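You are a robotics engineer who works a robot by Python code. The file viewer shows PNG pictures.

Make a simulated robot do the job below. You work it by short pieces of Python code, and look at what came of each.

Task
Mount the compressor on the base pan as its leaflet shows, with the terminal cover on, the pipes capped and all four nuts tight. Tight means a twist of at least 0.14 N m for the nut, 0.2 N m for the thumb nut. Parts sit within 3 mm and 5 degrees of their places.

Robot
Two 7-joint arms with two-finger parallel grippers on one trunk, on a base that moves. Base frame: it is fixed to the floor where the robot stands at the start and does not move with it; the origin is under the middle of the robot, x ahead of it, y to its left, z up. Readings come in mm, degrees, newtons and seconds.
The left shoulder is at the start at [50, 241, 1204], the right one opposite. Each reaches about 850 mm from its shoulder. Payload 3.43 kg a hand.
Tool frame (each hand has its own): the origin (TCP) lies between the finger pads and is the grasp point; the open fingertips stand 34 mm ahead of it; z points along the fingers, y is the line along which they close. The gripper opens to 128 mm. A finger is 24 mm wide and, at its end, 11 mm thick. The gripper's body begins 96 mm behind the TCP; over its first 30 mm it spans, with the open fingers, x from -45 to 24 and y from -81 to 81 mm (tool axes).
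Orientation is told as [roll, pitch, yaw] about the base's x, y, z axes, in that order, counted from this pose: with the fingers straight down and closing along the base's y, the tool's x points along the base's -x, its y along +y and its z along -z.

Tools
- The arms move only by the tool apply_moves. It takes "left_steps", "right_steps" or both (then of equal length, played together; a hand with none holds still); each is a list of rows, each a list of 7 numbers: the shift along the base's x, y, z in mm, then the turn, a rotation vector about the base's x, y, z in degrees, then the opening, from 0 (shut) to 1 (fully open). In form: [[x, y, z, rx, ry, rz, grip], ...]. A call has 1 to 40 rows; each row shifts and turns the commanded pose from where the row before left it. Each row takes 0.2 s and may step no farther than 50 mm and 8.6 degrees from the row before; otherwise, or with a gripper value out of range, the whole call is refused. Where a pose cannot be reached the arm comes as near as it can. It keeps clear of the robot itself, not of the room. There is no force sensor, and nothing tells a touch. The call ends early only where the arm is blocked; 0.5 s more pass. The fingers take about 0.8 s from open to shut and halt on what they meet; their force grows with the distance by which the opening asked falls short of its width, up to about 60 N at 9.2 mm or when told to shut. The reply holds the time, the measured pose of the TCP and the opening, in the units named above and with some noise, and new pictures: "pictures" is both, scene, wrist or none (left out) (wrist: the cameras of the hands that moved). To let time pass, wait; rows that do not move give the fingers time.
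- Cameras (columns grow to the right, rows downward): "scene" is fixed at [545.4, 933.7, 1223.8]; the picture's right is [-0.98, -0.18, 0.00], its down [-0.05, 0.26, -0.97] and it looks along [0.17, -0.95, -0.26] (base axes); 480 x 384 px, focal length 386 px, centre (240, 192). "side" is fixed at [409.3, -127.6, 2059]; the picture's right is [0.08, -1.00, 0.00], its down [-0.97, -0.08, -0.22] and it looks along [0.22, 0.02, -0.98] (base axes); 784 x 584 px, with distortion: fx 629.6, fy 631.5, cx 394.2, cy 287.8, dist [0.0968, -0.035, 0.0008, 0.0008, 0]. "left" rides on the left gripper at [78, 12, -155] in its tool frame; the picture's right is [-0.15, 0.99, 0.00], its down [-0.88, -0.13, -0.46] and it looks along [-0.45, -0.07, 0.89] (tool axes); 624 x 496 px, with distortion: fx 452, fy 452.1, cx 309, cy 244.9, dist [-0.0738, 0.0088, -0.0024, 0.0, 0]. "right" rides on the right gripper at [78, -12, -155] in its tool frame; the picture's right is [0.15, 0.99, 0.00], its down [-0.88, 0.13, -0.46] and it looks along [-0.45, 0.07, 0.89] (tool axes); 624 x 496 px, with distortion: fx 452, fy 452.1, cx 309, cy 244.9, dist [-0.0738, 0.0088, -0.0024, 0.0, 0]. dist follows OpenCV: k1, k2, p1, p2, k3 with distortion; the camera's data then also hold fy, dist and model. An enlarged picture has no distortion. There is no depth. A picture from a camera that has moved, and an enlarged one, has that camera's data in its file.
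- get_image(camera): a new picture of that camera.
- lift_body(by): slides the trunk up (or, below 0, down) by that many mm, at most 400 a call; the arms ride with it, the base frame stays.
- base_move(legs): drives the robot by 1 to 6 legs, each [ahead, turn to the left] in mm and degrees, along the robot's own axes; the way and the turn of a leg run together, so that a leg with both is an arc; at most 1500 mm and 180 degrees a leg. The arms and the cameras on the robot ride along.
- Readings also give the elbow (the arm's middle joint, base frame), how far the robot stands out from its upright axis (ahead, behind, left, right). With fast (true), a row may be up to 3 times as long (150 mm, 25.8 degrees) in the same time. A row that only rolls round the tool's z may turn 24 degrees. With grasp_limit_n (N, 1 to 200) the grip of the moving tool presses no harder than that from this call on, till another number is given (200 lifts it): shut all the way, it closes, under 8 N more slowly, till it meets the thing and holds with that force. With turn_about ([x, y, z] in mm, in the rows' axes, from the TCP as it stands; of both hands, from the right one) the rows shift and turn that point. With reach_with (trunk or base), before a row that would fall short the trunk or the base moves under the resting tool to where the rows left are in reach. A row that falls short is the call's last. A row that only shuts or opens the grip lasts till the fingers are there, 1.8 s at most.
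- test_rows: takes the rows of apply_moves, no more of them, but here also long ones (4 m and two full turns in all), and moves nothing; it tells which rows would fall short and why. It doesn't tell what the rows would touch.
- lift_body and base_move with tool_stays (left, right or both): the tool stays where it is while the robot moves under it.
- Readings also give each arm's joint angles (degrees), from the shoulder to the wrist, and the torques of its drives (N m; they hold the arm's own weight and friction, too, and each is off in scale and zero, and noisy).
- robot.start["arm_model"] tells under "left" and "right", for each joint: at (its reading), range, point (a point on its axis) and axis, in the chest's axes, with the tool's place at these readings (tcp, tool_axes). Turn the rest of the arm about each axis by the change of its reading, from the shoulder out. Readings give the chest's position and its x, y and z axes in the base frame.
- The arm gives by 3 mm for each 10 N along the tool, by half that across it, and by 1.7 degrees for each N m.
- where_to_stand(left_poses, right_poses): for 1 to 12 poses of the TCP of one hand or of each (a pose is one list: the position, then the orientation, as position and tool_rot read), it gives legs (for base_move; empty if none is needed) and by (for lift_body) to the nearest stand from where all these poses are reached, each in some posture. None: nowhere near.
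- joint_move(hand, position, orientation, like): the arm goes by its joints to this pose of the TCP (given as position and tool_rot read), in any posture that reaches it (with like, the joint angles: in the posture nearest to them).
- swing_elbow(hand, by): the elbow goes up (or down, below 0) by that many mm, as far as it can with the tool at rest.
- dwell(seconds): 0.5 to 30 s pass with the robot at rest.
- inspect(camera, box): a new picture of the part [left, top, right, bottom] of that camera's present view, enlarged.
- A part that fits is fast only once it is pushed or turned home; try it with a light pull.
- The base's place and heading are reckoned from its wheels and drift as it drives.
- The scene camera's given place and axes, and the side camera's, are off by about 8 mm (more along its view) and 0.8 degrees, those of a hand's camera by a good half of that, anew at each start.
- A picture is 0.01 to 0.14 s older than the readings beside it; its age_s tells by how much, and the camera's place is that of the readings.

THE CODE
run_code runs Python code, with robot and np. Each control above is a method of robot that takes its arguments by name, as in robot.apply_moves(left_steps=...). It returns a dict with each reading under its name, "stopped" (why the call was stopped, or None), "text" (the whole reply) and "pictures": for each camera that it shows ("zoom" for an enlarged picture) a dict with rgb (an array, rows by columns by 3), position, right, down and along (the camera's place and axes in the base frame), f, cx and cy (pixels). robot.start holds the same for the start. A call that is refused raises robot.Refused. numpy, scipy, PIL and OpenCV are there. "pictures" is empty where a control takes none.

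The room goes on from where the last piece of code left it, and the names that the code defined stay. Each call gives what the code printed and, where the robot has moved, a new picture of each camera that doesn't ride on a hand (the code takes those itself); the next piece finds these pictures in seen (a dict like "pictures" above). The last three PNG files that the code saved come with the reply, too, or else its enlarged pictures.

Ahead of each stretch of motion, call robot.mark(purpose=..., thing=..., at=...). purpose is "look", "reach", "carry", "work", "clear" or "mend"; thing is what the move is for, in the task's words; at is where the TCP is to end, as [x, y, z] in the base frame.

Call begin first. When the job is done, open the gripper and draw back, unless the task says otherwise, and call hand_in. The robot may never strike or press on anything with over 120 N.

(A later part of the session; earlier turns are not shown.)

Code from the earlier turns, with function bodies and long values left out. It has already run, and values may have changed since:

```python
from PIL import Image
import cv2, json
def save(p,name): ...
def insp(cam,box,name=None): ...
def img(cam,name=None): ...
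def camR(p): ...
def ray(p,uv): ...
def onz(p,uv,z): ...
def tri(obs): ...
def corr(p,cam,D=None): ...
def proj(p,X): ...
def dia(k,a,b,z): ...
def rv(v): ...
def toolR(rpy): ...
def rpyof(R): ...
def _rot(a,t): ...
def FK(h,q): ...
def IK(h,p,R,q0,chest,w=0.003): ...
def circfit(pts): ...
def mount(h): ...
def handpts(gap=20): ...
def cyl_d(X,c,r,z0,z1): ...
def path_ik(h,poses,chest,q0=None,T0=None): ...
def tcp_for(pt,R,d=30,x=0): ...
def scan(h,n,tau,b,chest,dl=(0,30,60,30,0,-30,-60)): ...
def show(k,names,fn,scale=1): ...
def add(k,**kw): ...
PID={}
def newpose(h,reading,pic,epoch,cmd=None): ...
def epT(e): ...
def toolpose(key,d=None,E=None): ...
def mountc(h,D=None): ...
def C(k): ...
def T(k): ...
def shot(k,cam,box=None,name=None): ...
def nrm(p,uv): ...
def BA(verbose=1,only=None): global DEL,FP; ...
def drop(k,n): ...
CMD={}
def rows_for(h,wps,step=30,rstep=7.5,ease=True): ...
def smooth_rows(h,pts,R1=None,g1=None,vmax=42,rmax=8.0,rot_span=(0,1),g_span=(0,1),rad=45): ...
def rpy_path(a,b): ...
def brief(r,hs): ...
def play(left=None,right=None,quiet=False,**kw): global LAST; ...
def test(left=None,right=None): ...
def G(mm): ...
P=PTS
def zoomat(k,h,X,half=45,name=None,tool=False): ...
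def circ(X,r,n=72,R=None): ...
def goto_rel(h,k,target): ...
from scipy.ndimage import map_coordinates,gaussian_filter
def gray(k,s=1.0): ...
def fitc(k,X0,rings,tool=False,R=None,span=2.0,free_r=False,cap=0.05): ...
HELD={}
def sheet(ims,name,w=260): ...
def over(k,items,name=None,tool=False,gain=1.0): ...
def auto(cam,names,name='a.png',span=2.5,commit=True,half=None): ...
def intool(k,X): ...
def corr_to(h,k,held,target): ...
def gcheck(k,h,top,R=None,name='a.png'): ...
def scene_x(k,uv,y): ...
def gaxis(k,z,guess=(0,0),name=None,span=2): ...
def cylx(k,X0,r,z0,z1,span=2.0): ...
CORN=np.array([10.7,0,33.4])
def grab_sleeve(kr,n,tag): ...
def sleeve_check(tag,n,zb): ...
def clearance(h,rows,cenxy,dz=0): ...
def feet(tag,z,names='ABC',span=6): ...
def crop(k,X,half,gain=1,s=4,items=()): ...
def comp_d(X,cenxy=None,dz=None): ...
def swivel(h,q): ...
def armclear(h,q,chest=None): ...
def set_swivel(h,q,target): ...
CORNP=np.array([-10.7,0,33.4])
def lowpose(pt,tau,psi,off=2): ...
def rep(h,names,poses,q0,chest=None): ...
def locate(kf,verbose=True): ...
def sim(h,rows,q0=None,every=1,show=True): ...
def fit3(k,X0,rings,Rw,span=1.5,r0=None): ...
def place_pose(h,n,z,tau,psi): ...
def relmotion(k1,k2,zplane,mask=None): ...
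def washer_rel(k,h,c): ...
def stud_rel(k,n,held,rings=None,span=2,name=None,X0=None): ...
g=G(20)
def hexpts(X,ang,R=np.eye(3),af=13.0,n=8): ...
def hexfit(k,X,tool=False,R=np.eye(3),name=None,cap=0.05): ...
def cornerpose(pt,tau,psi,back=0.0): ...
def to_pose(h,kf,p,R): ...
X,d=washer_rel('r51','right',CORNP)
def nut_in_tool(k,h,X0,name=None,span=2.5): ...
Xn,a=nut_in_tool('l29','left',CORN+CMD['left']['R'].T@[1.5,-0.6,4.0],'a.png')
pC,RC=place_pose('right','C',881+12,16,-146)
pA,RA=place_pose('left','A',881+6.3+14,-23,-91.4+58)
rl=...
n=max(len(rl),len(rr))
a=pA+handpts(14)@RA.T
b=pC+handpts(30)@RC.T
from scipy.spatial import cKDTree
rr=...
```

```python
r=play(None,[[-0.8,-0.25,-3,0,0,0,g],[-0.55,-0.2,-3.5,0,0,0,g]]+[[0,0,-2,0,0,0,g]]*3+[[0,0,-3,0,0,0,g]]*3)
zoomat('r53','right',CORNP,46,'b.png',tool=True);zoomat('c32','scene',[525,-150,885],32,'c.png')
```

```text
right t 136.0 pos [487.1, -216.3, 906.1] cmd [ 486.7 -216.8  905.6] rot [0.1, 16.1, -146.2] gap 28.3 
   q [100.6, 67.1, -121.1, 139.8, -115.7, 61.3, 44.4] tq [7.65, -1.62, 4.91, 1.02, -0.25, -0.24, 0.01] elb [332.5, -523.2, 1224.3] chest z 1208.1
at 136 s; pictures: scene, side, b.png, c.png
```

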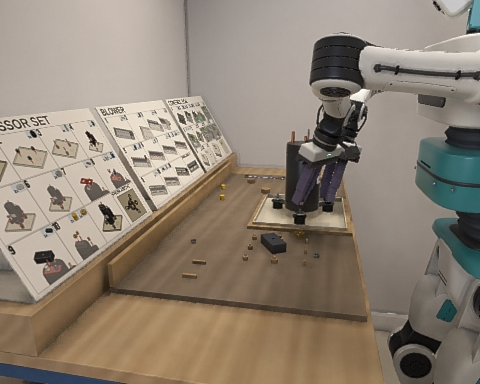

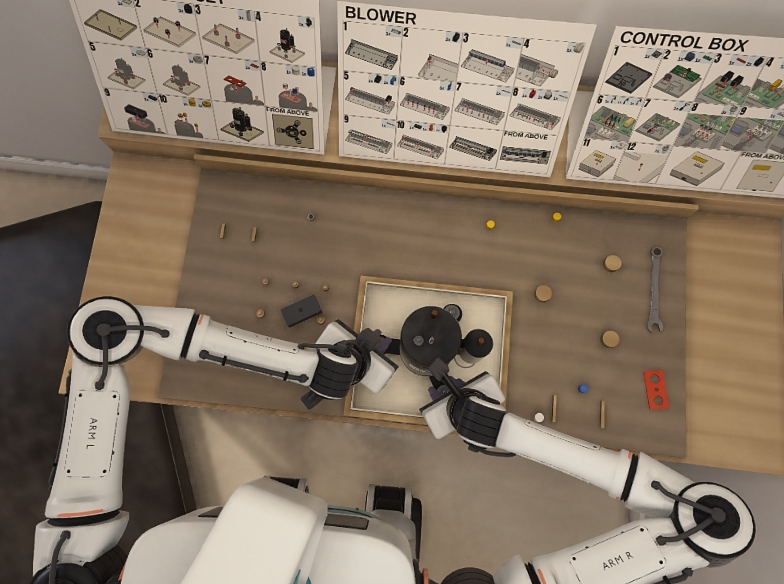

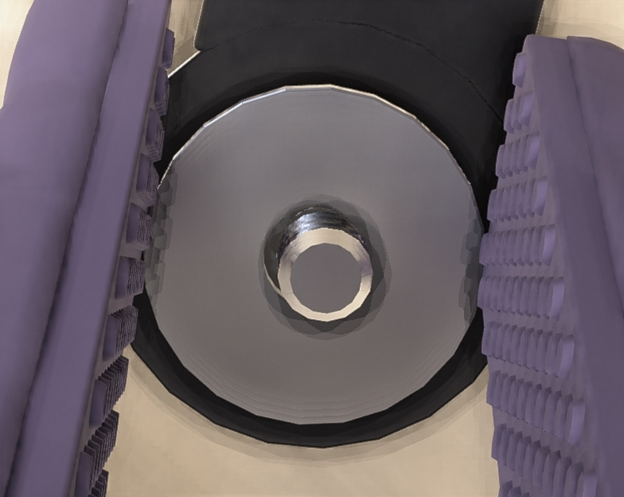

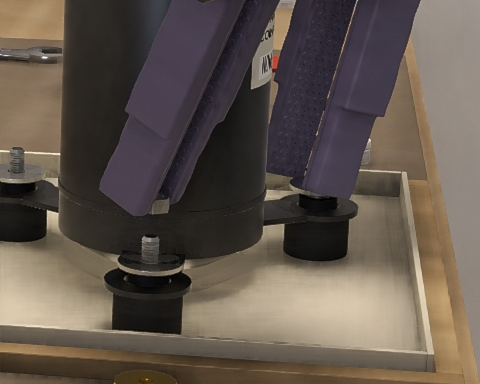

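```python
robot.mark(purpose='clear',thing='washer on the near stud',at=[620,-385,970])
r=play(None,[[0,0,-0.9,0,0,0,g],[0,0,0,0,0,0,G(38)]],quiet=True)
zoomat('r54','right',CORNP,46,'b.png',tool=True)
p0=CMD['right']['p']
rr=smooth_rows('right',[p0+[-2,-8,40],[505,-350,965],[640,-390,975]],toolR([0,16,-150]),G(24),g_span=(0.4,0.9),rad=50,vmax=36);sim('right',rr)
r=play(None,rr)
kl,o2=auto('left',['A'],'c.png')
Xn,a=nut_in_tool('l31','left',HELD['left'],None,span=1);HELD['left']=Xn
zoomat('l31b','left',CORN+[3,0,5],42,tool=True)
dA=stud_rel('l31b','A',HELD['left'],[(0,3),(-1,4,60,230)],name='a.png')
zoomat('c33','scene',[560,-90,885],32)
im=over('c33',[circ(P['A'],3),circ(toolpose(PID['l31'])[0]+CMD['left']['R']@HELD['left']-[0,0,6.3],6.5)],gain=1.3)[120:260,150:310];Image.fromarray(cv2.resize(im,None,fx=5,fy=5,interpolation=cv2.INTER_CUBIC)).save('c.png')
```

```text
ik err max 1.1 
 arm [ 97 116 129 140 153 157 157 159 164 170] 
 hand [21 16 21 37 42 48 54 56 65 76] 
 end q [ 108.   73. -113.   99.  -84.   68.   -5.] swivel 8
right t 139.8 pos [640.8, -390.6, 975.6] cmd [ 640. -390.  975.] rot [0.3, 16.1, -149.8] gap 29.3 
   q [110.3, 72.0, -115.7, 99.3, -83.9, 66.8, -5.0] tq [9.64, -4.2, 6.97, -0.99, 0.05, -0.4, -0.02] elb [305.8, -531.9, 1237.1] chest z 1206.0
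A [ 1.17 -1.5 ]; 
nut top from corner (base axes) [ 2.26 -1.56  4.  ] flat normal 49.5 closing axis 56.4
A target - held [  1.1   -1.64 -20.45] (fit vs map [ 1.11 -1.47] )
at 140 s; pictures: scene, side, b.png, a.png, c.png
```

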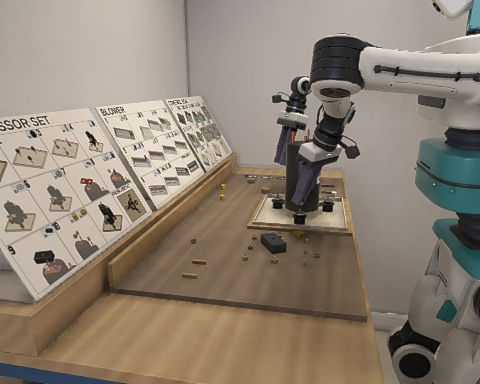

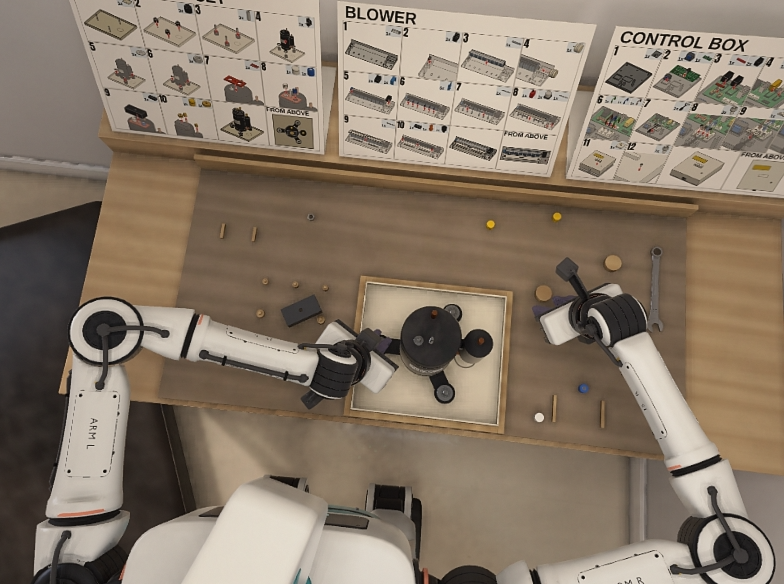

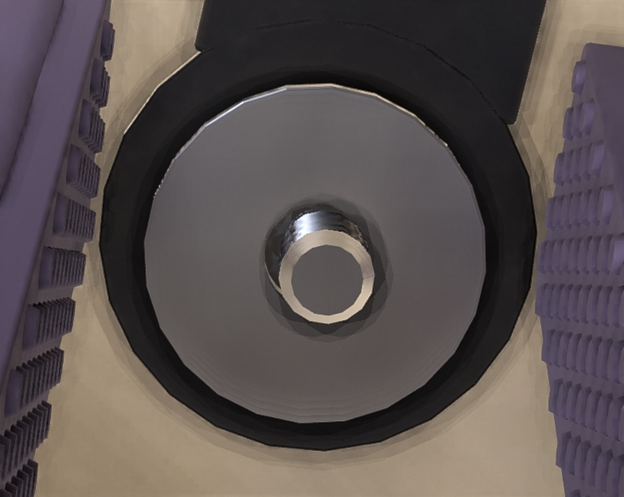

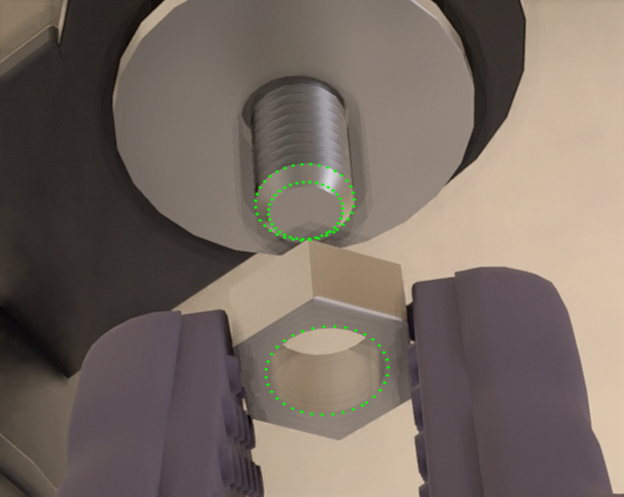

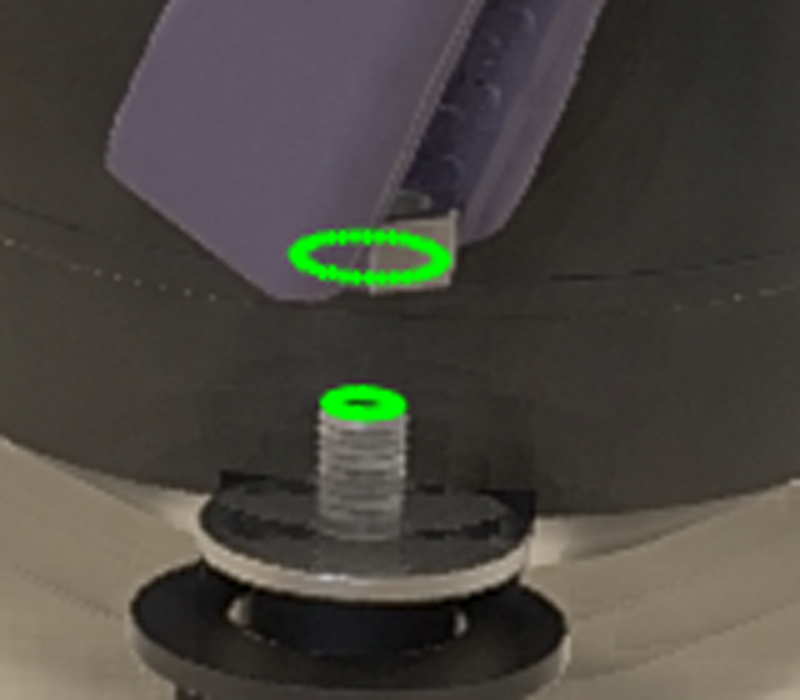

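```python
def c33(uv): return (150+(uv[0]+.5)/5-.5,120+(uv[1]+.5)/5-.5)
def vtx(a,dz): return np.array([7.4*np.cos(np.radians(a)),7.4*np.sin(np.radians(a)),dz])
Xs_h=fitc('l31b',P['A'],[(0,3),(-1,4,60,230)],span=2,cap=0.1);o_,d_=ray(C('l31b'),proj(C('l31b'),Xs_h))
p,R=toolpose(PID['l31b']);w=p+R@HELD['left']
for nm,uv,a,dz in[('v86 bottom',(372,293),86.6,-6.3),('v146 bottom',(450,287),146.6,-6.3),('v146 top',(449,220),146.6,0)]:
    X=scene_x('c33',c33(uv),P['A'][1]+vtx(a,dz)[1])-vtx(a,dz);print(nm,'nut top centre by scene',X-P['A'])
print('stud top by scene',scene_x('c33',c33((363,405)),P['A'][1])-P['A'], cylx('c33',P['A'],4,873,878))
for hgt in(18.5,19.5,20.45):
    X=o_+d_*((w[2]-hgt)-o_[2])/d_[2];print(hgt,'stud - nut',X-w)
```

```text
v86 bottom nut top centre by scene [-1.   -0.   19.21]
v146 bottom nut top centre by scene [-1.27  0.   19.11]
v146 top nut top centre by scene [-0.93  0.   19.14]
stud top by scene [-0.01  0.   -0.16] (array([-0.09, -0.  , -0.  ]), np.float64(3.917293601344727))
18.5 stud - nut [ -0.24  -0.6  -18.5 ]
19.5 stud - nut [  0.45  -1.13 -19.5 ]
20.45 stud - nut [  1.1   -1.63 -20.45]
at 140 s; pictures: none, as the robot has not moved
```

```python
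robot.mark(purpose='carry',thing='nut onto the left stud',at=[562,-85,910])
r=play([[0.5,-0.75,-5,0,0,0,0],[0.3,-0.5,-4,0,0,0,0],[0,0,-2.5,0,0,0,0]])
def scrop(k,X,items=(),name='c.png',hw=70,hh=60,gain=1.3):
    zoomat(k,'scene',X,32);u=proj(C(k),X).round().astype(int);im=over(k,list(items),gain=gain)[u[1]-hh:u[1]+hh,u[0]-hw:u[0]+hw]
    Image.fromarray(cv2.resize(im,None,fx=5,fy=5,interpolation=cv2.INTER_CUBIC)).save(name);return lambda uv:(u[0]-hw+(uv[0]+.5)/5-.5,u[1]-hh+(uv[1]+.5)/5-.5)
cv=scrop('c34',P['A'])
zoomat('l32','left',CORN+[3,0,2],42,tool=True)
Rw=CMD['left']['R'].T;S0=HELD['left']+Rw@[0,0,-8.3]
over('l32',[circ(S0,3,R=Rw),circ(S0+Rw@[0,0,-1],4,R=Rw),circ(S0+Rw@[0,0,-11],4,R=Rw),circ(S0+Rw@[0,0,-11],14.9,R=Rw)],'a.png',tool=True)
```

```text
left t 141.2 pos [561.4, -84.6, 920.6] cmd [562.5 -85.5 920.7] rot [-0.1, -23.4, -33.4] gap 12.6 
   q [95.6, 5.7, -107.9, 105.4, 67.2, -63.7, 74.5] tq [12.27, 1.02, 6.51, 0.24, -0.25, 0.08, -0.07] elb [505.8, 250.1, 1228.8] chest z 1206.0
at 141 s; pictures: scene, side, c.png, a.png
```

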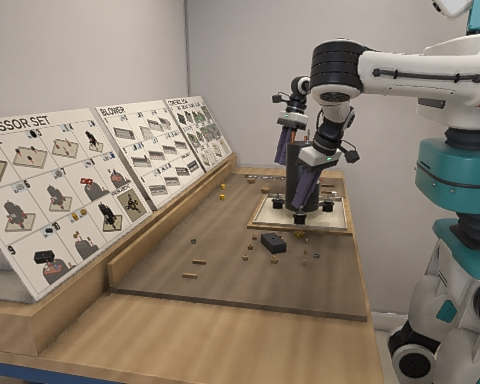

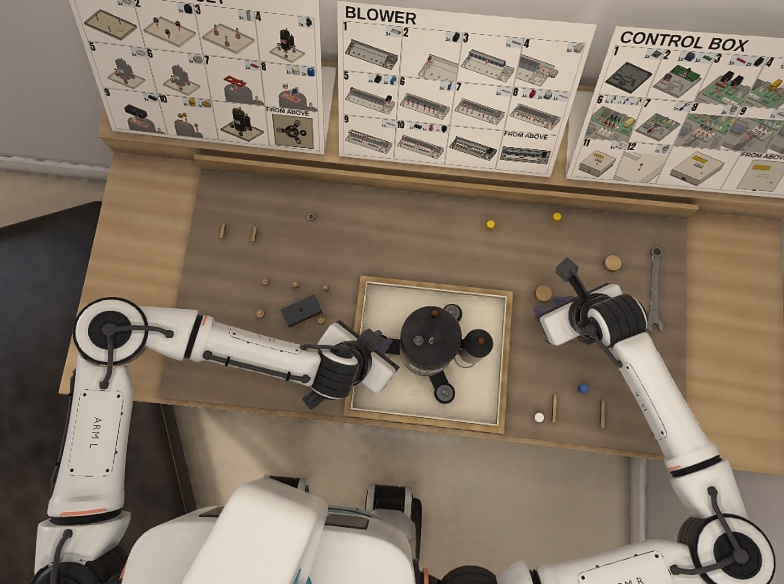

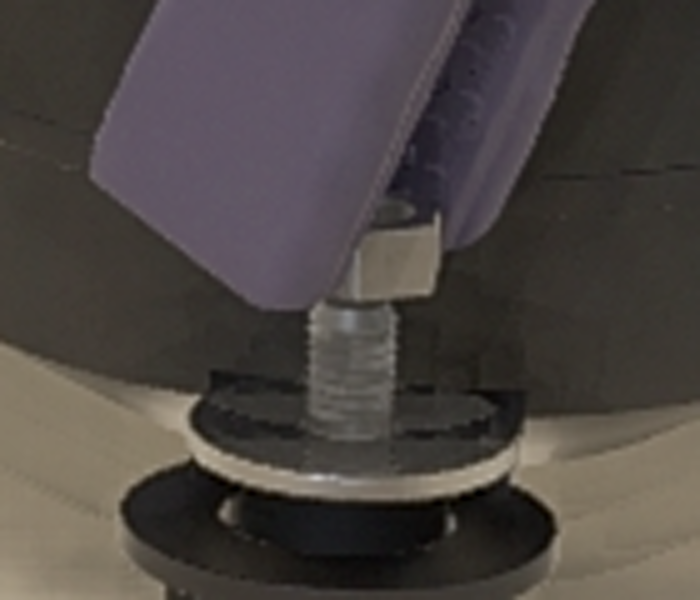

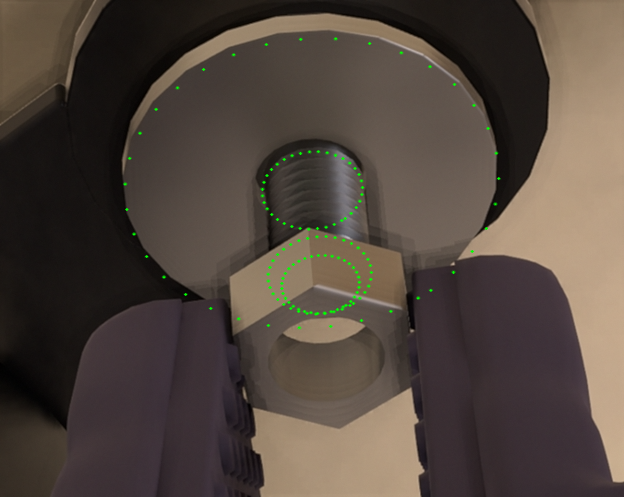

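```python
for nm,uv,a,dz in[('v86 bottom',(358,301),86.6,-6.3),('v146 bottom',(434,295),146.6,-6.3),('v146 top',(434,226),146.6,0)]:
    X=scene_x('c34',cv(uv),P['A'][1]+vtx(a,dz)[1])-vtx(a,dz);print(nm,'nut top centre by scene',X-P['A'])
W0=fitc('l31b',Xs_h-[0,0,11],[(0,14.9,60,240)],span=1.5);WOFF={'A':W0-Xs_h};print('washer - stud',WOFF)
W1=fitc('l32',P['A']+WOFF['A'],[(0,14.9,60,240)],span=3);S1=W1-WOFF['A'];o_,d_=ray(C('l32'),proj(C('l32'),S1));p,R=toolpose(PID['l32']);w=p+R@HELD['left']
for hgt in(7.5,8,8.5,9):
    X=o_+d_*((w[2]-hgt)-o_[2])/d_[2];print(hgt,'stud - nut',X-w)
```

```text
v86 bottom nut top centre by scene [-1.02 -0.    8.95]
v146 bottom nut top centre by scene [-1.13  0.    8.82]
v146 top nut top centre by scene [-0.88  0.    9.08]
washer - stud {'A': array([ -0.56,   0.07, -11.  ])}
7.5 stud - nut [-1.93  1.66 -7.5 ]
8 stud - nut [-1.57  1.38 -8.  ]
8.5 stud - nut [-1.2  1.1 -8.5]
9 stud - nut [-0.84  0.83 -9.  ]
at 141 s; pictures: none, as the robot has not moved
```

```python
rg=[(0,14.9,40,250),(-2,14.9,90,200),(0,4.6,90,200)]
W0=fitc('l31b',Xs_h-[0,0,11],rg,span=2,cap=0.1);WOFF={'A':W0-Xs_h};print('washer - stud',WOFF)
over('l31b',[circ(W0,14.9),circ(W0-[0,0,2],14.9),circ(W0,4.6),circ(Xs_h,3)],'b.png')
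W1=fitc('l32',P['A']+WOFF['A'],rg,span=3,cap=0.1);S1=W1-WOFF['A'];o_,d_=ray(C('l32'),proj(C('l32'),S1));p,R=toolpose(PID['l32']);w=p+R@HELD['left']
over('l32',[circ(W1,14.9),circ(W1-[0,0,2],14.9),circ(W1,4.6),circ(S1,3),circ(w,4.4)],'a.png')
for hgt in(8,8.5,9,9.5):
    X=o_+d_*((w[2]-hgt)-o_[2])/d_[2];print(hgt,'stud - nut',X-w)
```

```text
washer - stud {'A': array([ -0.52,   0.05, -11.  ])}
8 stud - nut [-0.38  0.48 -8.  ]
8.5 stud - nut [-0.01  0.19 -8.5 ]
9 stud - nut [ 0.35 -0.09 -9.  ]
9.5 stud - nut [ 0.72 -0.37 -9.5 ]
at 141 s; pictures: b.png, a.png
```

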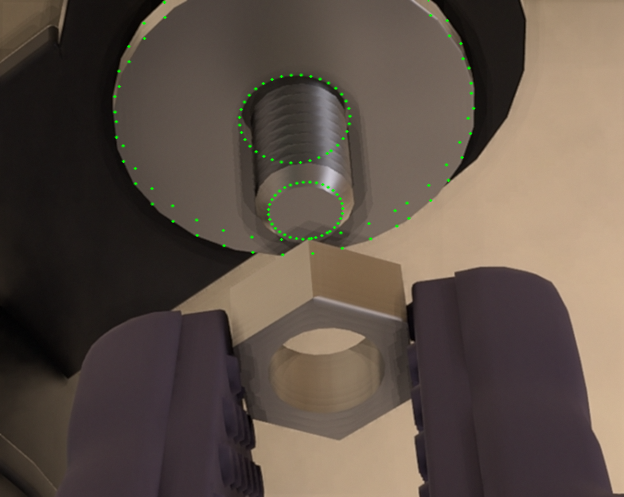

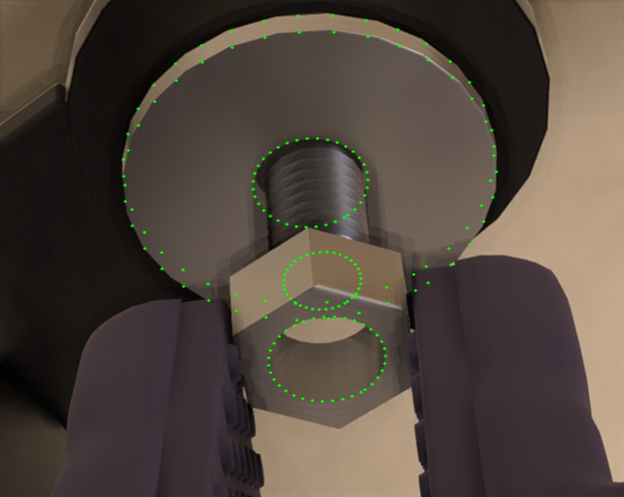

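```python
r=play([[0.7,-0.3,-1,0,0,0,0],[0,0,-1.5,0,0,0,0],[0,0,-1.5,0,0,0,0],[0,0,-1.5,0,0,0,0],[0,0,-1.5,0,0,0,0]])
cv=scrop('c35',P['A'])
zoomat('l33','left',CORN+[3,0,2],42,'a.png',tool=True)
```

```text
left t 143.0 pos [562.2, -85.3, 911.7] cmd [563.2 -85.8 913.7] rot [0.0, -23.3, -33.4] gap 12.6 
   q [94.7, 5.4, -108.5, 104.9, 66.2, -63.2, 74.7] tq [12.07, 0.36, 6.49, 0.46, -0.26, 0.1, -0.06] elb [508.3, 249.5, 1225.1] chest z 1206.0
at 143 s; pictures: scene, side, c.png, a.png
```

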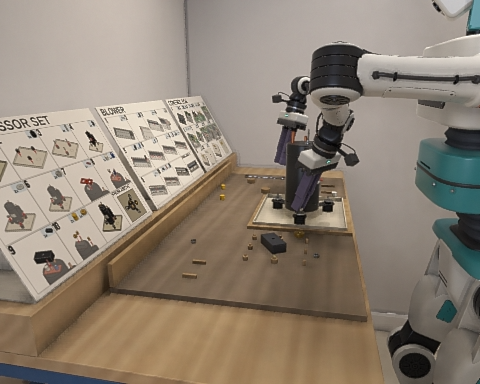

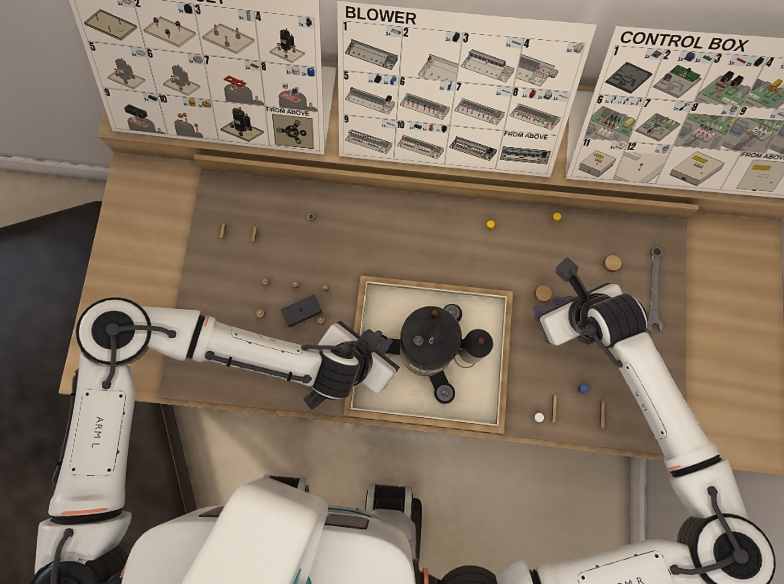

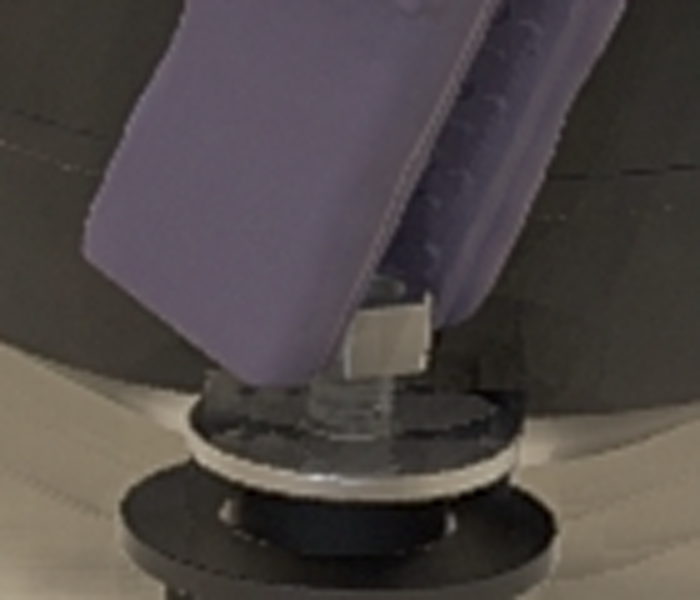

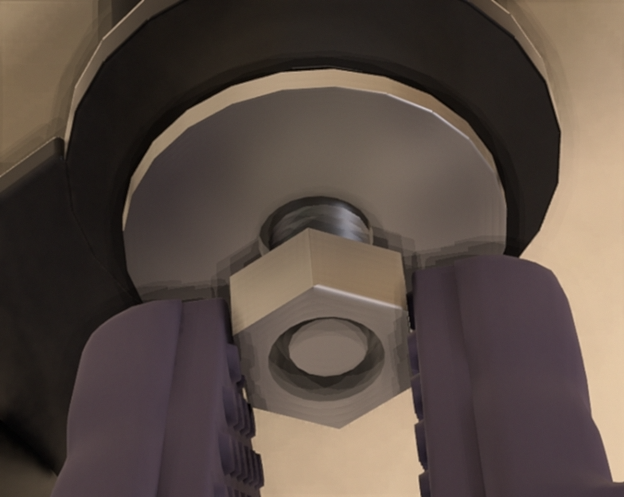

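```python
r=play([[0,0,-1.5,0,0,0,0]]*4)
cv=scrop('c36',P['A'])
zoomat('l34','left',CORN+[3,0,2],42,'a.png',tool=True)
```

```text
left t 144.0 pos [561.4, -85.4, 911.1] cmd [563.2 -85.8 907.7] rot [0.1, -23.5, -33.5] gap 12.6 
   q [94.3, 5.4, -108.7, 104.8, 65.6, -63.1, 74.8] tq [8.93, 0.43, 4.15, 0.49, -0.03, 0.29, 0.0] elb [508.0, 250.1, 1221.7] chest z 1206.5
at 144 s; pictures: scene, side, c.png, a.png
```

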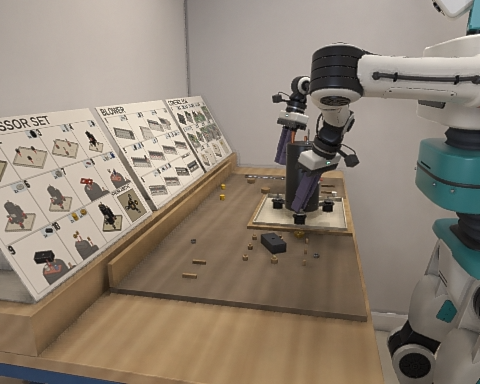

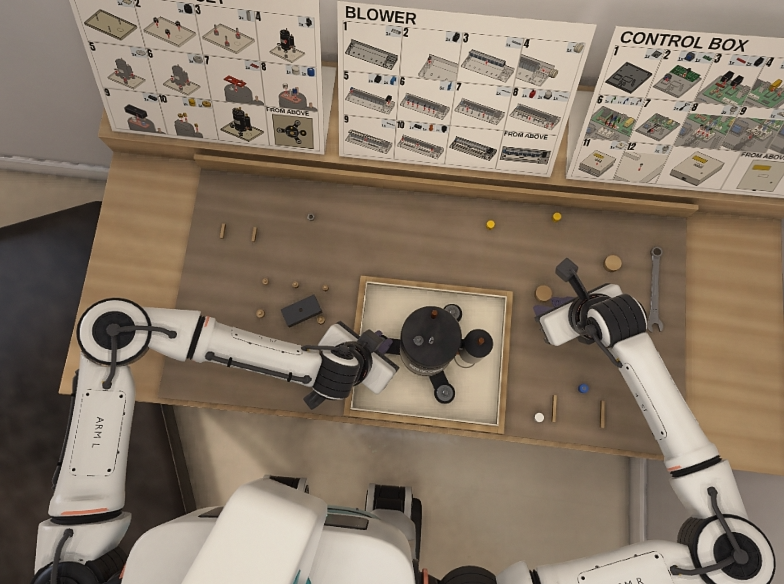

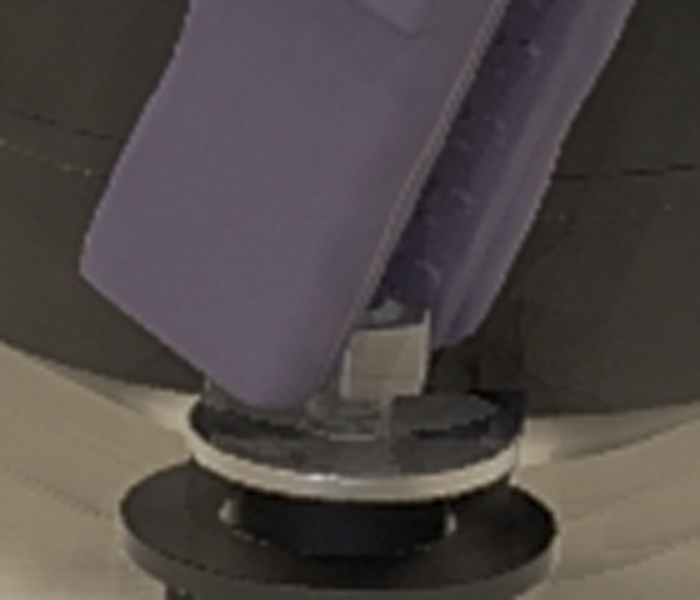

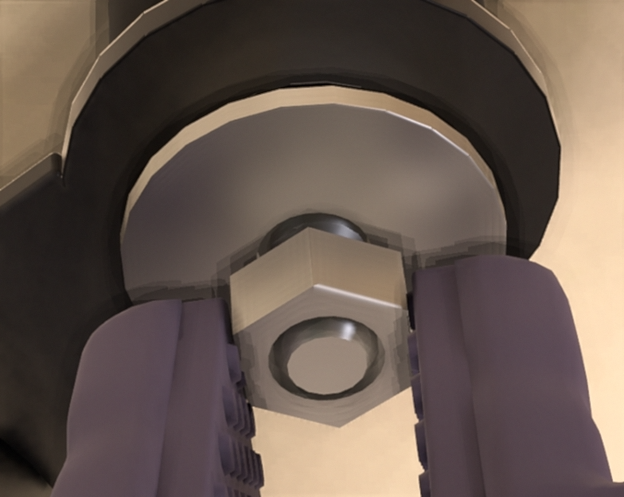

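```python
def turn_rows(h,held,deg,dz=0,g=None,step=8.4,p=None,R=None,shift=(0,0)):
    p=CMD[h]['p'].copy() if p is None else p;R=CMD[h]['R'].copy() if R is None else R;g=CMD[h]['g'] if g is None else g
    n=int(np.ceil(abs(deg)/step));c=p+R@held;rows=[]
    for i in range(n):
        R=rv([0,0,deg/n])@R;c=c+np.array([shift[0]/n,shift[1]/n,dz/n]);p2=c-R@held;rows.append([*(p2-p),0,0,deg/n,g]);p=p2
    return rows
rl=[[0,0,3,0,0,0,0]]+turn_rows('left',HELD['left'],-118,dz=-0.4)
sim('left',rl);test(rl)
robot.mark(purpose='work',thing='nut on the left stud: turn it clockwise until tight',at=[575,-84,908])
r=play(rl,grasp_limit_n=25)
cv=scrop('c37',P['A'])
zoomat('l35','left',CORN+[3,0,2],42,'a.png',tool=True)
```

```text
ik err max 0.0 
 arm [ 87  92  96 100 103 105 107 107 107 107 105 103 100  96  92  87] 
 hand [13 12 12 12 12 14 15 17 17 15 14 12 12 12 12 13] 
 end q [ 84.  -1. -96.  62. 110. -82. -91.] swivel 2
left_steps every row is in reach
left t 147.6 pos [569.8, -86.1, 911.9] cmd [573.6 -86.2 910.3] rot [-0.1, -23.9, -151.8] gap 12.6 
   q [83.7, -0.9, -96.8, 62.0, 111.6, -81.4, -92.0] tq [15.43, 0.76, 6.13, -0.22, -0.35, 0.74, -0.13] elb [504.8, 215.9, 1174.2] chest z 1208.7
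at 148 s; pictures: scene, side, c.png, a.png
```

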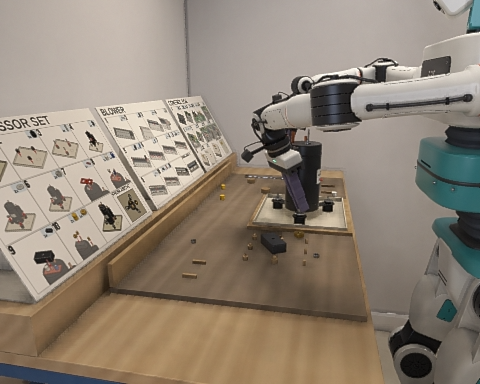

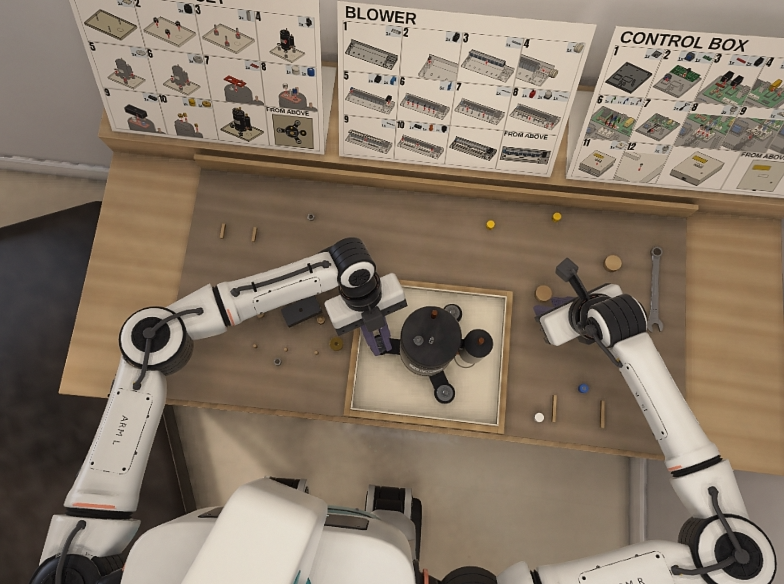

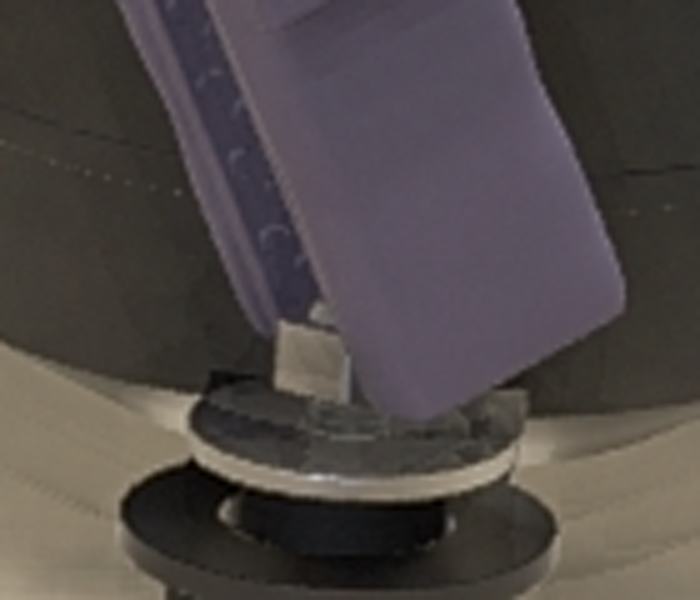

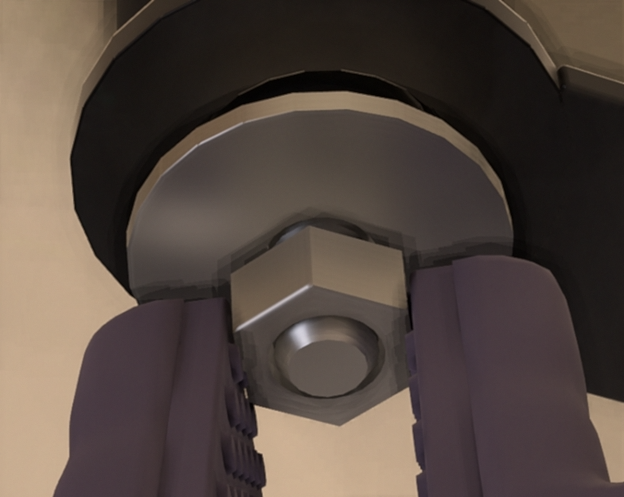

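```python
def nutpic(k,h,held,name=None):
    zoomat(k,h,held,42,tool=True);Rw=CMD[h]['R'].T;az=rpyof(CMD[h]['R'])[2]
    cam=CMD[h]['R']@(T(k)['position']-held);a0=np.degrees(np.arctan2(cam[1],cam[0]))
    Xs=fitc(k,held+Rw@[0,0,NUTH['stud']],[(0,3),(-1,4,a0-80,a0+80)],tool=True,R=Rw,span=4,cap=0.1)
    if name: over(k,[circ(Xs,3,R=Rw),circ(Xs+Rw@[0,0,-1],4,R=Rw),circ(held,4.4,R=Rw)],name,tool=True)
    d=CMD[h]['R']@(Xs-held);print('stud - grip centre',d[:2]);return d
NUTH={'stud':0.6}
gO=G(23)
r=play([[0,0,0,0,0,0,gO]])
d=nutpic('l36','left',HELD['left'],'a.png');cv=scrop('c38',P['A'],name='b.png')
```

```text
left t 148.1 pos [571.8, -85.7, 910.3] cmd [573.6 -86.2 910.3] rot [-0.1, -23.5, -151.4] gap 23.4 
   q [83.8, -0.9, -96.8, 62.1, 111.4, -81.2, -91.6] tq [15.06, -0.19, 6.01, 1.01, 0.44, 0.07, 0.01] elb [504.8, 215.9, 1174.2] chest z 1209.9
stud - grip centre [-2.41  0.13]
at 148 s; pictures: scene, side, a.png, b.png
```

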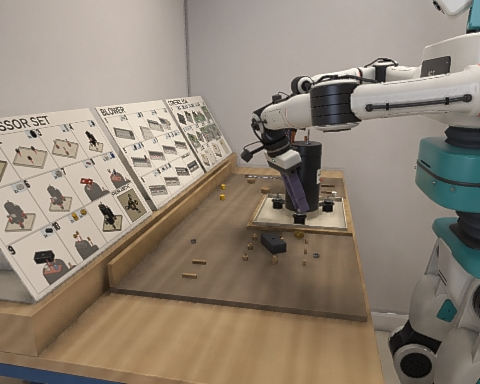

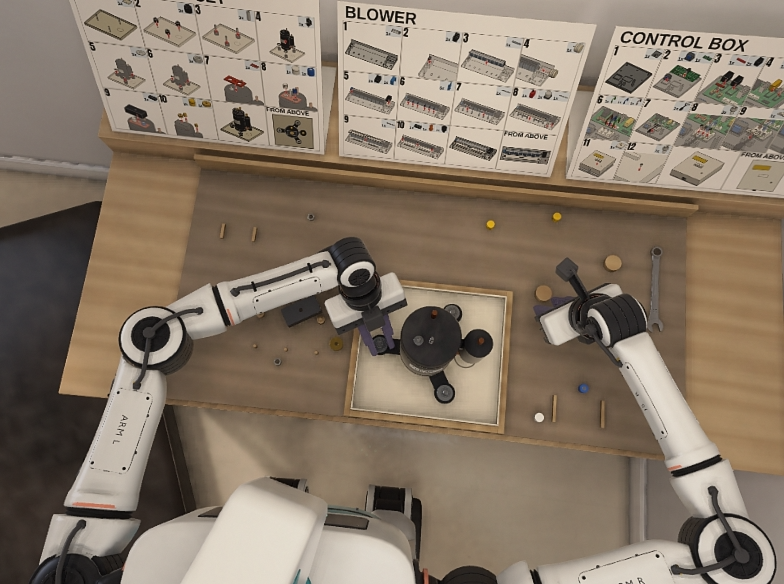

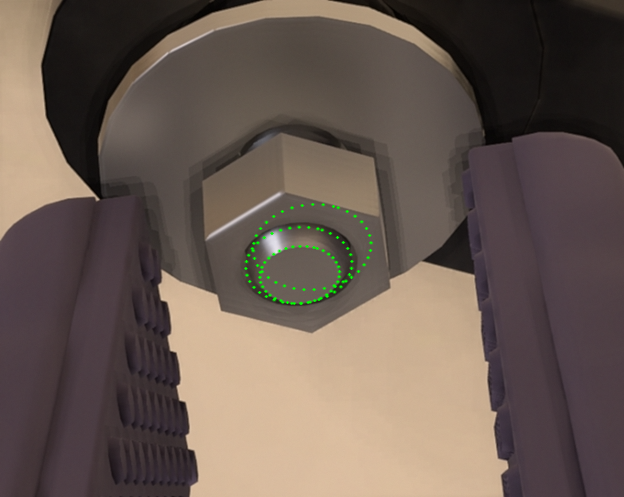

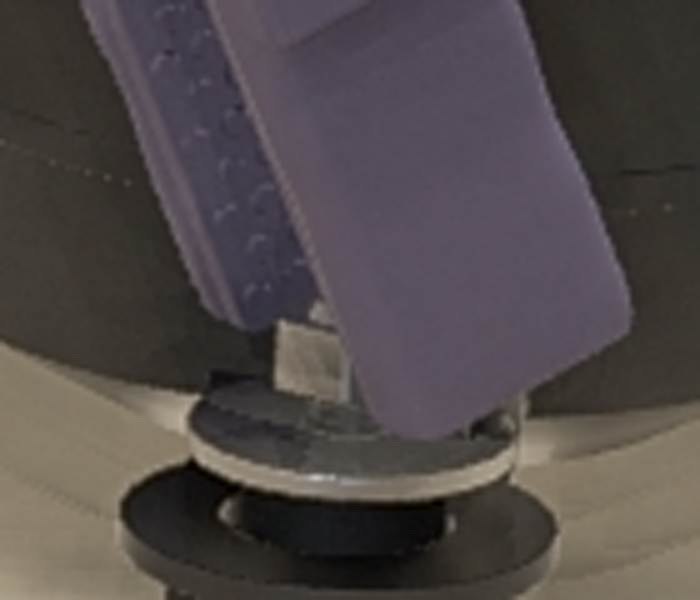

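```python
rl=turn_rows('left',HELD['left'],120,dz=0.3,g=gO,shift=(-0.3,0));sim('left',rl,show=False)
r=play(rl)
d=nutpic('l37','left',HELD['left'],'a.png');cv=scrop('c39',P['A'],name='b.png')
print(CMD['left']['p']+CMD['left']['R']@HELD['left'],P['A'])
```

```text
left t 151.6 pos [562.1, -85.5, 910.6] cmd [562.8 -86.  910.6] rot [0.1, -23.4, -31.6] gap 23.4 
   q [96.5, 3.7, -111.1, 104.5, 66.5, -61.6, 78.5] tq [12.05, 0.99, 6.36, 0.08, -0.23, 0.17, -0.1] elb [506.2, 243.2, 1235.7] chest z 1209.8
stud - grip centre [1.03 0.16]
[567.94 -89.13 879.72] [566.64 -87.56 881.06]
at 152 s; pictures: scene, side, a.png, b.png
```

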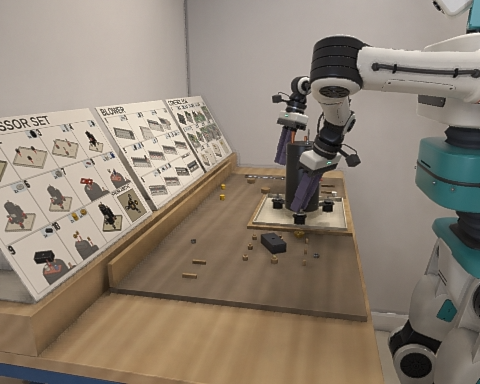

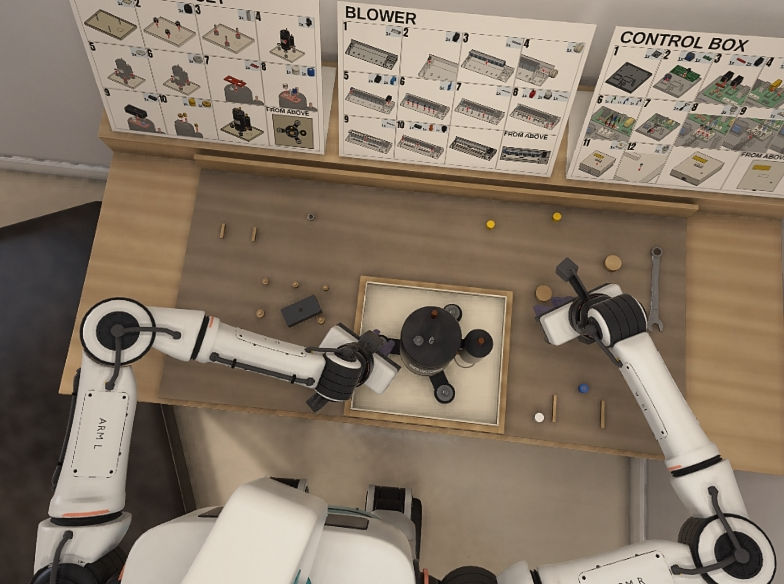

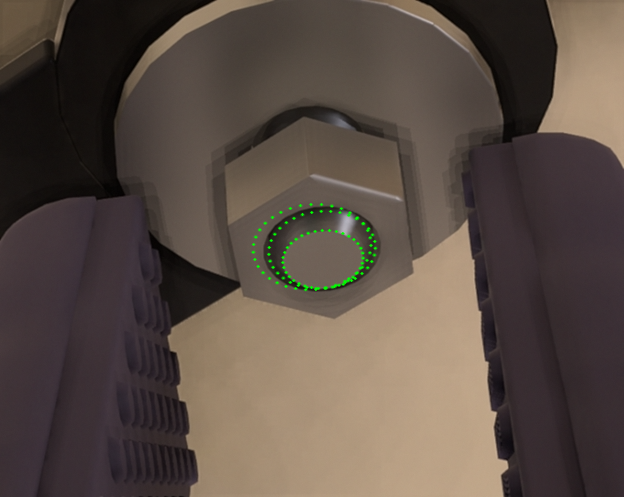

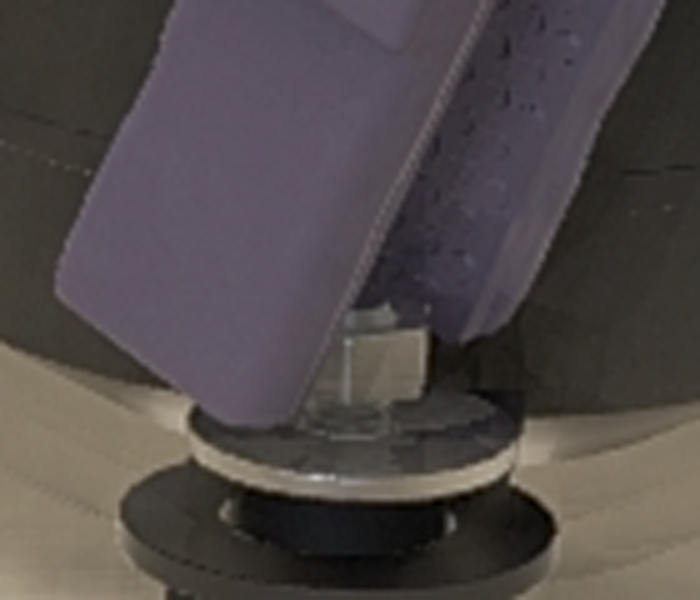

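```python
def protrusion(k,h,held,guess,name=None):
    """stud tip above the nut's top, from their parallax in one picture (oblique view)"""
    zoomat(k,h,held,42,tool=True);Rw=CMD[h]['R'].T;cam=CMD[h]['R']@(T(k)['position']-held);a0=np.degrees(np.arctan2(cam[1],cam[0]))
    Xs=fitc(k,held+Rw@[0,0,guess],[(0,3),(-1,4,a0-80,a0+80)],tool=True,R=Rw,span=2.5,cap=0.1)
    psi=rpyof(CMD[h]['R'])[2];c=T(k);g=gray(k,1.0);gy,gx=np.gradient(g,axis=(0,1));o_=c['position'];best=None
    for pr in np.arange(guess-1.5,guess+1.5,0.05):
        Xn=Xs+Rw@[0,0,-pr]
        for da in np.arange(-24,24.1,1.5):
            s=0
            for dz in(-0.2,-6.5):
                pts=hexpts(Xn+Rw@[0,0,dz],psi+90+da,Rw,12.9).reshape(6,-1,3);nrm_=(psi+90+da+60+60*np.arange(6))
                keep=np.cos(np.radians(nrm_-a0))>0.55 if dz<-1 else abs(np.cos(np.radians(nrm_-a0)))>0.55
                u=proj(c,pts[keep].reshape(-1,3)).reshape(keep.sum(),-1,2);t=u[:,-1]-u[:,0];n=np.c_[t[:,1],-t[:,0]];n/=np.linalg.norm(n,axis=1)[:,None]
                uu=u.reshape(-1,2).T[::-1];nn=np.repeat(n,u.shape[1],0)
                s+=np.tanh(np.sqrt(sum((map_coordinates(gx[...,i],uu,order=1)*nn[:,0]+map_coordinates(gy[...,i],uu,order=1)*nn[:,1])**2 for i in range(3)))/0.08).mean()
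            if best is None or s>best[0]: best=(s,pr,da)
    _,pr,da=best;Xn=Xs+Rw@[0,0,-pr]
    if name: over(k,[circ(Xs,3,R=Rw),hexpts(Xn+Rw@[0,0,-.2],psi+90+da,Rw,12.9),hexpts(Xn+Rw@[0,0,-6.5],psi+90+da,Rw,12.9)],name,tool=True)
    return round(pr,2),da,(CMD[h]['R']@(Xn-held))[:2].round(1)
print(protrusion('l37','left',HELD['left'],0.6))
PR=0.55;SH=np.array([-2.2,0.0])
def stroke(h,deg,shift,pitch=1.25,first=(0,0,0),limit=20):
    rows=[[*first,0,0,0,CMD[h]['g']]] if np.any(first) else []
    p=CMD[h]['p']+np.array(first)
    rows+=[[0,0,0,0,0,0,0]]+turn_rows(h,HELD[h],-deg,dz=-pitch*deg/360,g=0,p=p,shift=shift)
    return play(**{h:rows},quiet=True,grasp_limit_n=limit)
def back(h,deg,shift,dz=0):
    return play(**{h:[[0,0,0,0,0,0,gO]]+turn_rows(h,HELD[h],deg,dz=dz,g=gO,shift=-np.array(shift))},quiet=True)
for i in range(3):
    r=stroke('left',120,SH,first=(0.6,0.3,0) if i==0 else (0,0,0))
    m=protrusion(f'lA{i}','left',HELD['left'],PR+0.42,'a.png');PR=m[0]
    print(i,'end',m,'gap',r['left_finger_gap'],'tq',r['left_joint torques'],'q',r['left_joint angles'],r['left_tool_rot'])
    r=back('left',120,SH)
    m=protrusion(f'lAb{i}','left',HELD['left'],PR,'b.png');print('   start',m,'tq',r['left_joint torques'],'q',r['left_joint angles'],r['chest position'][2])
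cv=scrop('c40',P['A'])
```

```text
(np.float64(1.0), np.float64(0.0), array([1. , 0.2]))
0 end (np.float64(1.47), np.float64(0.0), array([-0.1, -0.1])) gap 12.5 tq [15.08, -0.33, 5.7, 0.83, 0.41, 0.05, -0.01] q [84.6, -0.8, -98.2, 62.7, 112.7, -80.3, -91.5] [-0.1, -23.3, -151.5]
   start (np.float64(1.37), np.float64(0.0), array([-1. ,  0.1])) tq [11.56, 0.77, 6.09, 0.25, -0.3, -0.01, -0.02] q [99.8, 3.0, -113.2, 104.7, 68.9, -58.9, 79.5] 1203.0
1 end (np.float64(1.84), np.float64(0.0), array([0.5, 0.3])) gap 12.3 tq [14.72, -0.39, 5.98, 0.33, 0.29, 0.18, -0.08] q [85.1, -1.1, -99.5, 62.6, 113.6, -79.6, -91.9] [-0.2, -23.4, -151.7]
   start (np.float64(0.34), np.float64(0.0), array([-1.5,  0.9])) tq [11.61, 0.8, 6.27, -0.39, -0.22, 0.19, -0.09] q [99.2, 2.8, -113.9, 104.6, 67.9, -58.5, 79.8] 1211.3
2 end (np.float64(1.81), np.float64(0.0), array([1.3, 0.6])) gap 12.5 tq [15.02, -0.69, 6.7, -0.74, 0.21, 0.74, -0.1] q [85.1, -1.0, -99.7, 62.5, 114.0, -79.2, -92.1] [-0.2, -23.5, -151.5]
   start (np.float64(0.31), np.float64(0.0), array([-1.8,  1.9])) tq [11.62, 0.8, 6.36, -0.64, -0.16, 0.06, -0.05] q [101.8, 1.3, -116.2, 104.2, 69.7, -55.9, 80.9] 1210.5
at 178 s; pictures: scene, side, a.png, b.png, c.png
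```

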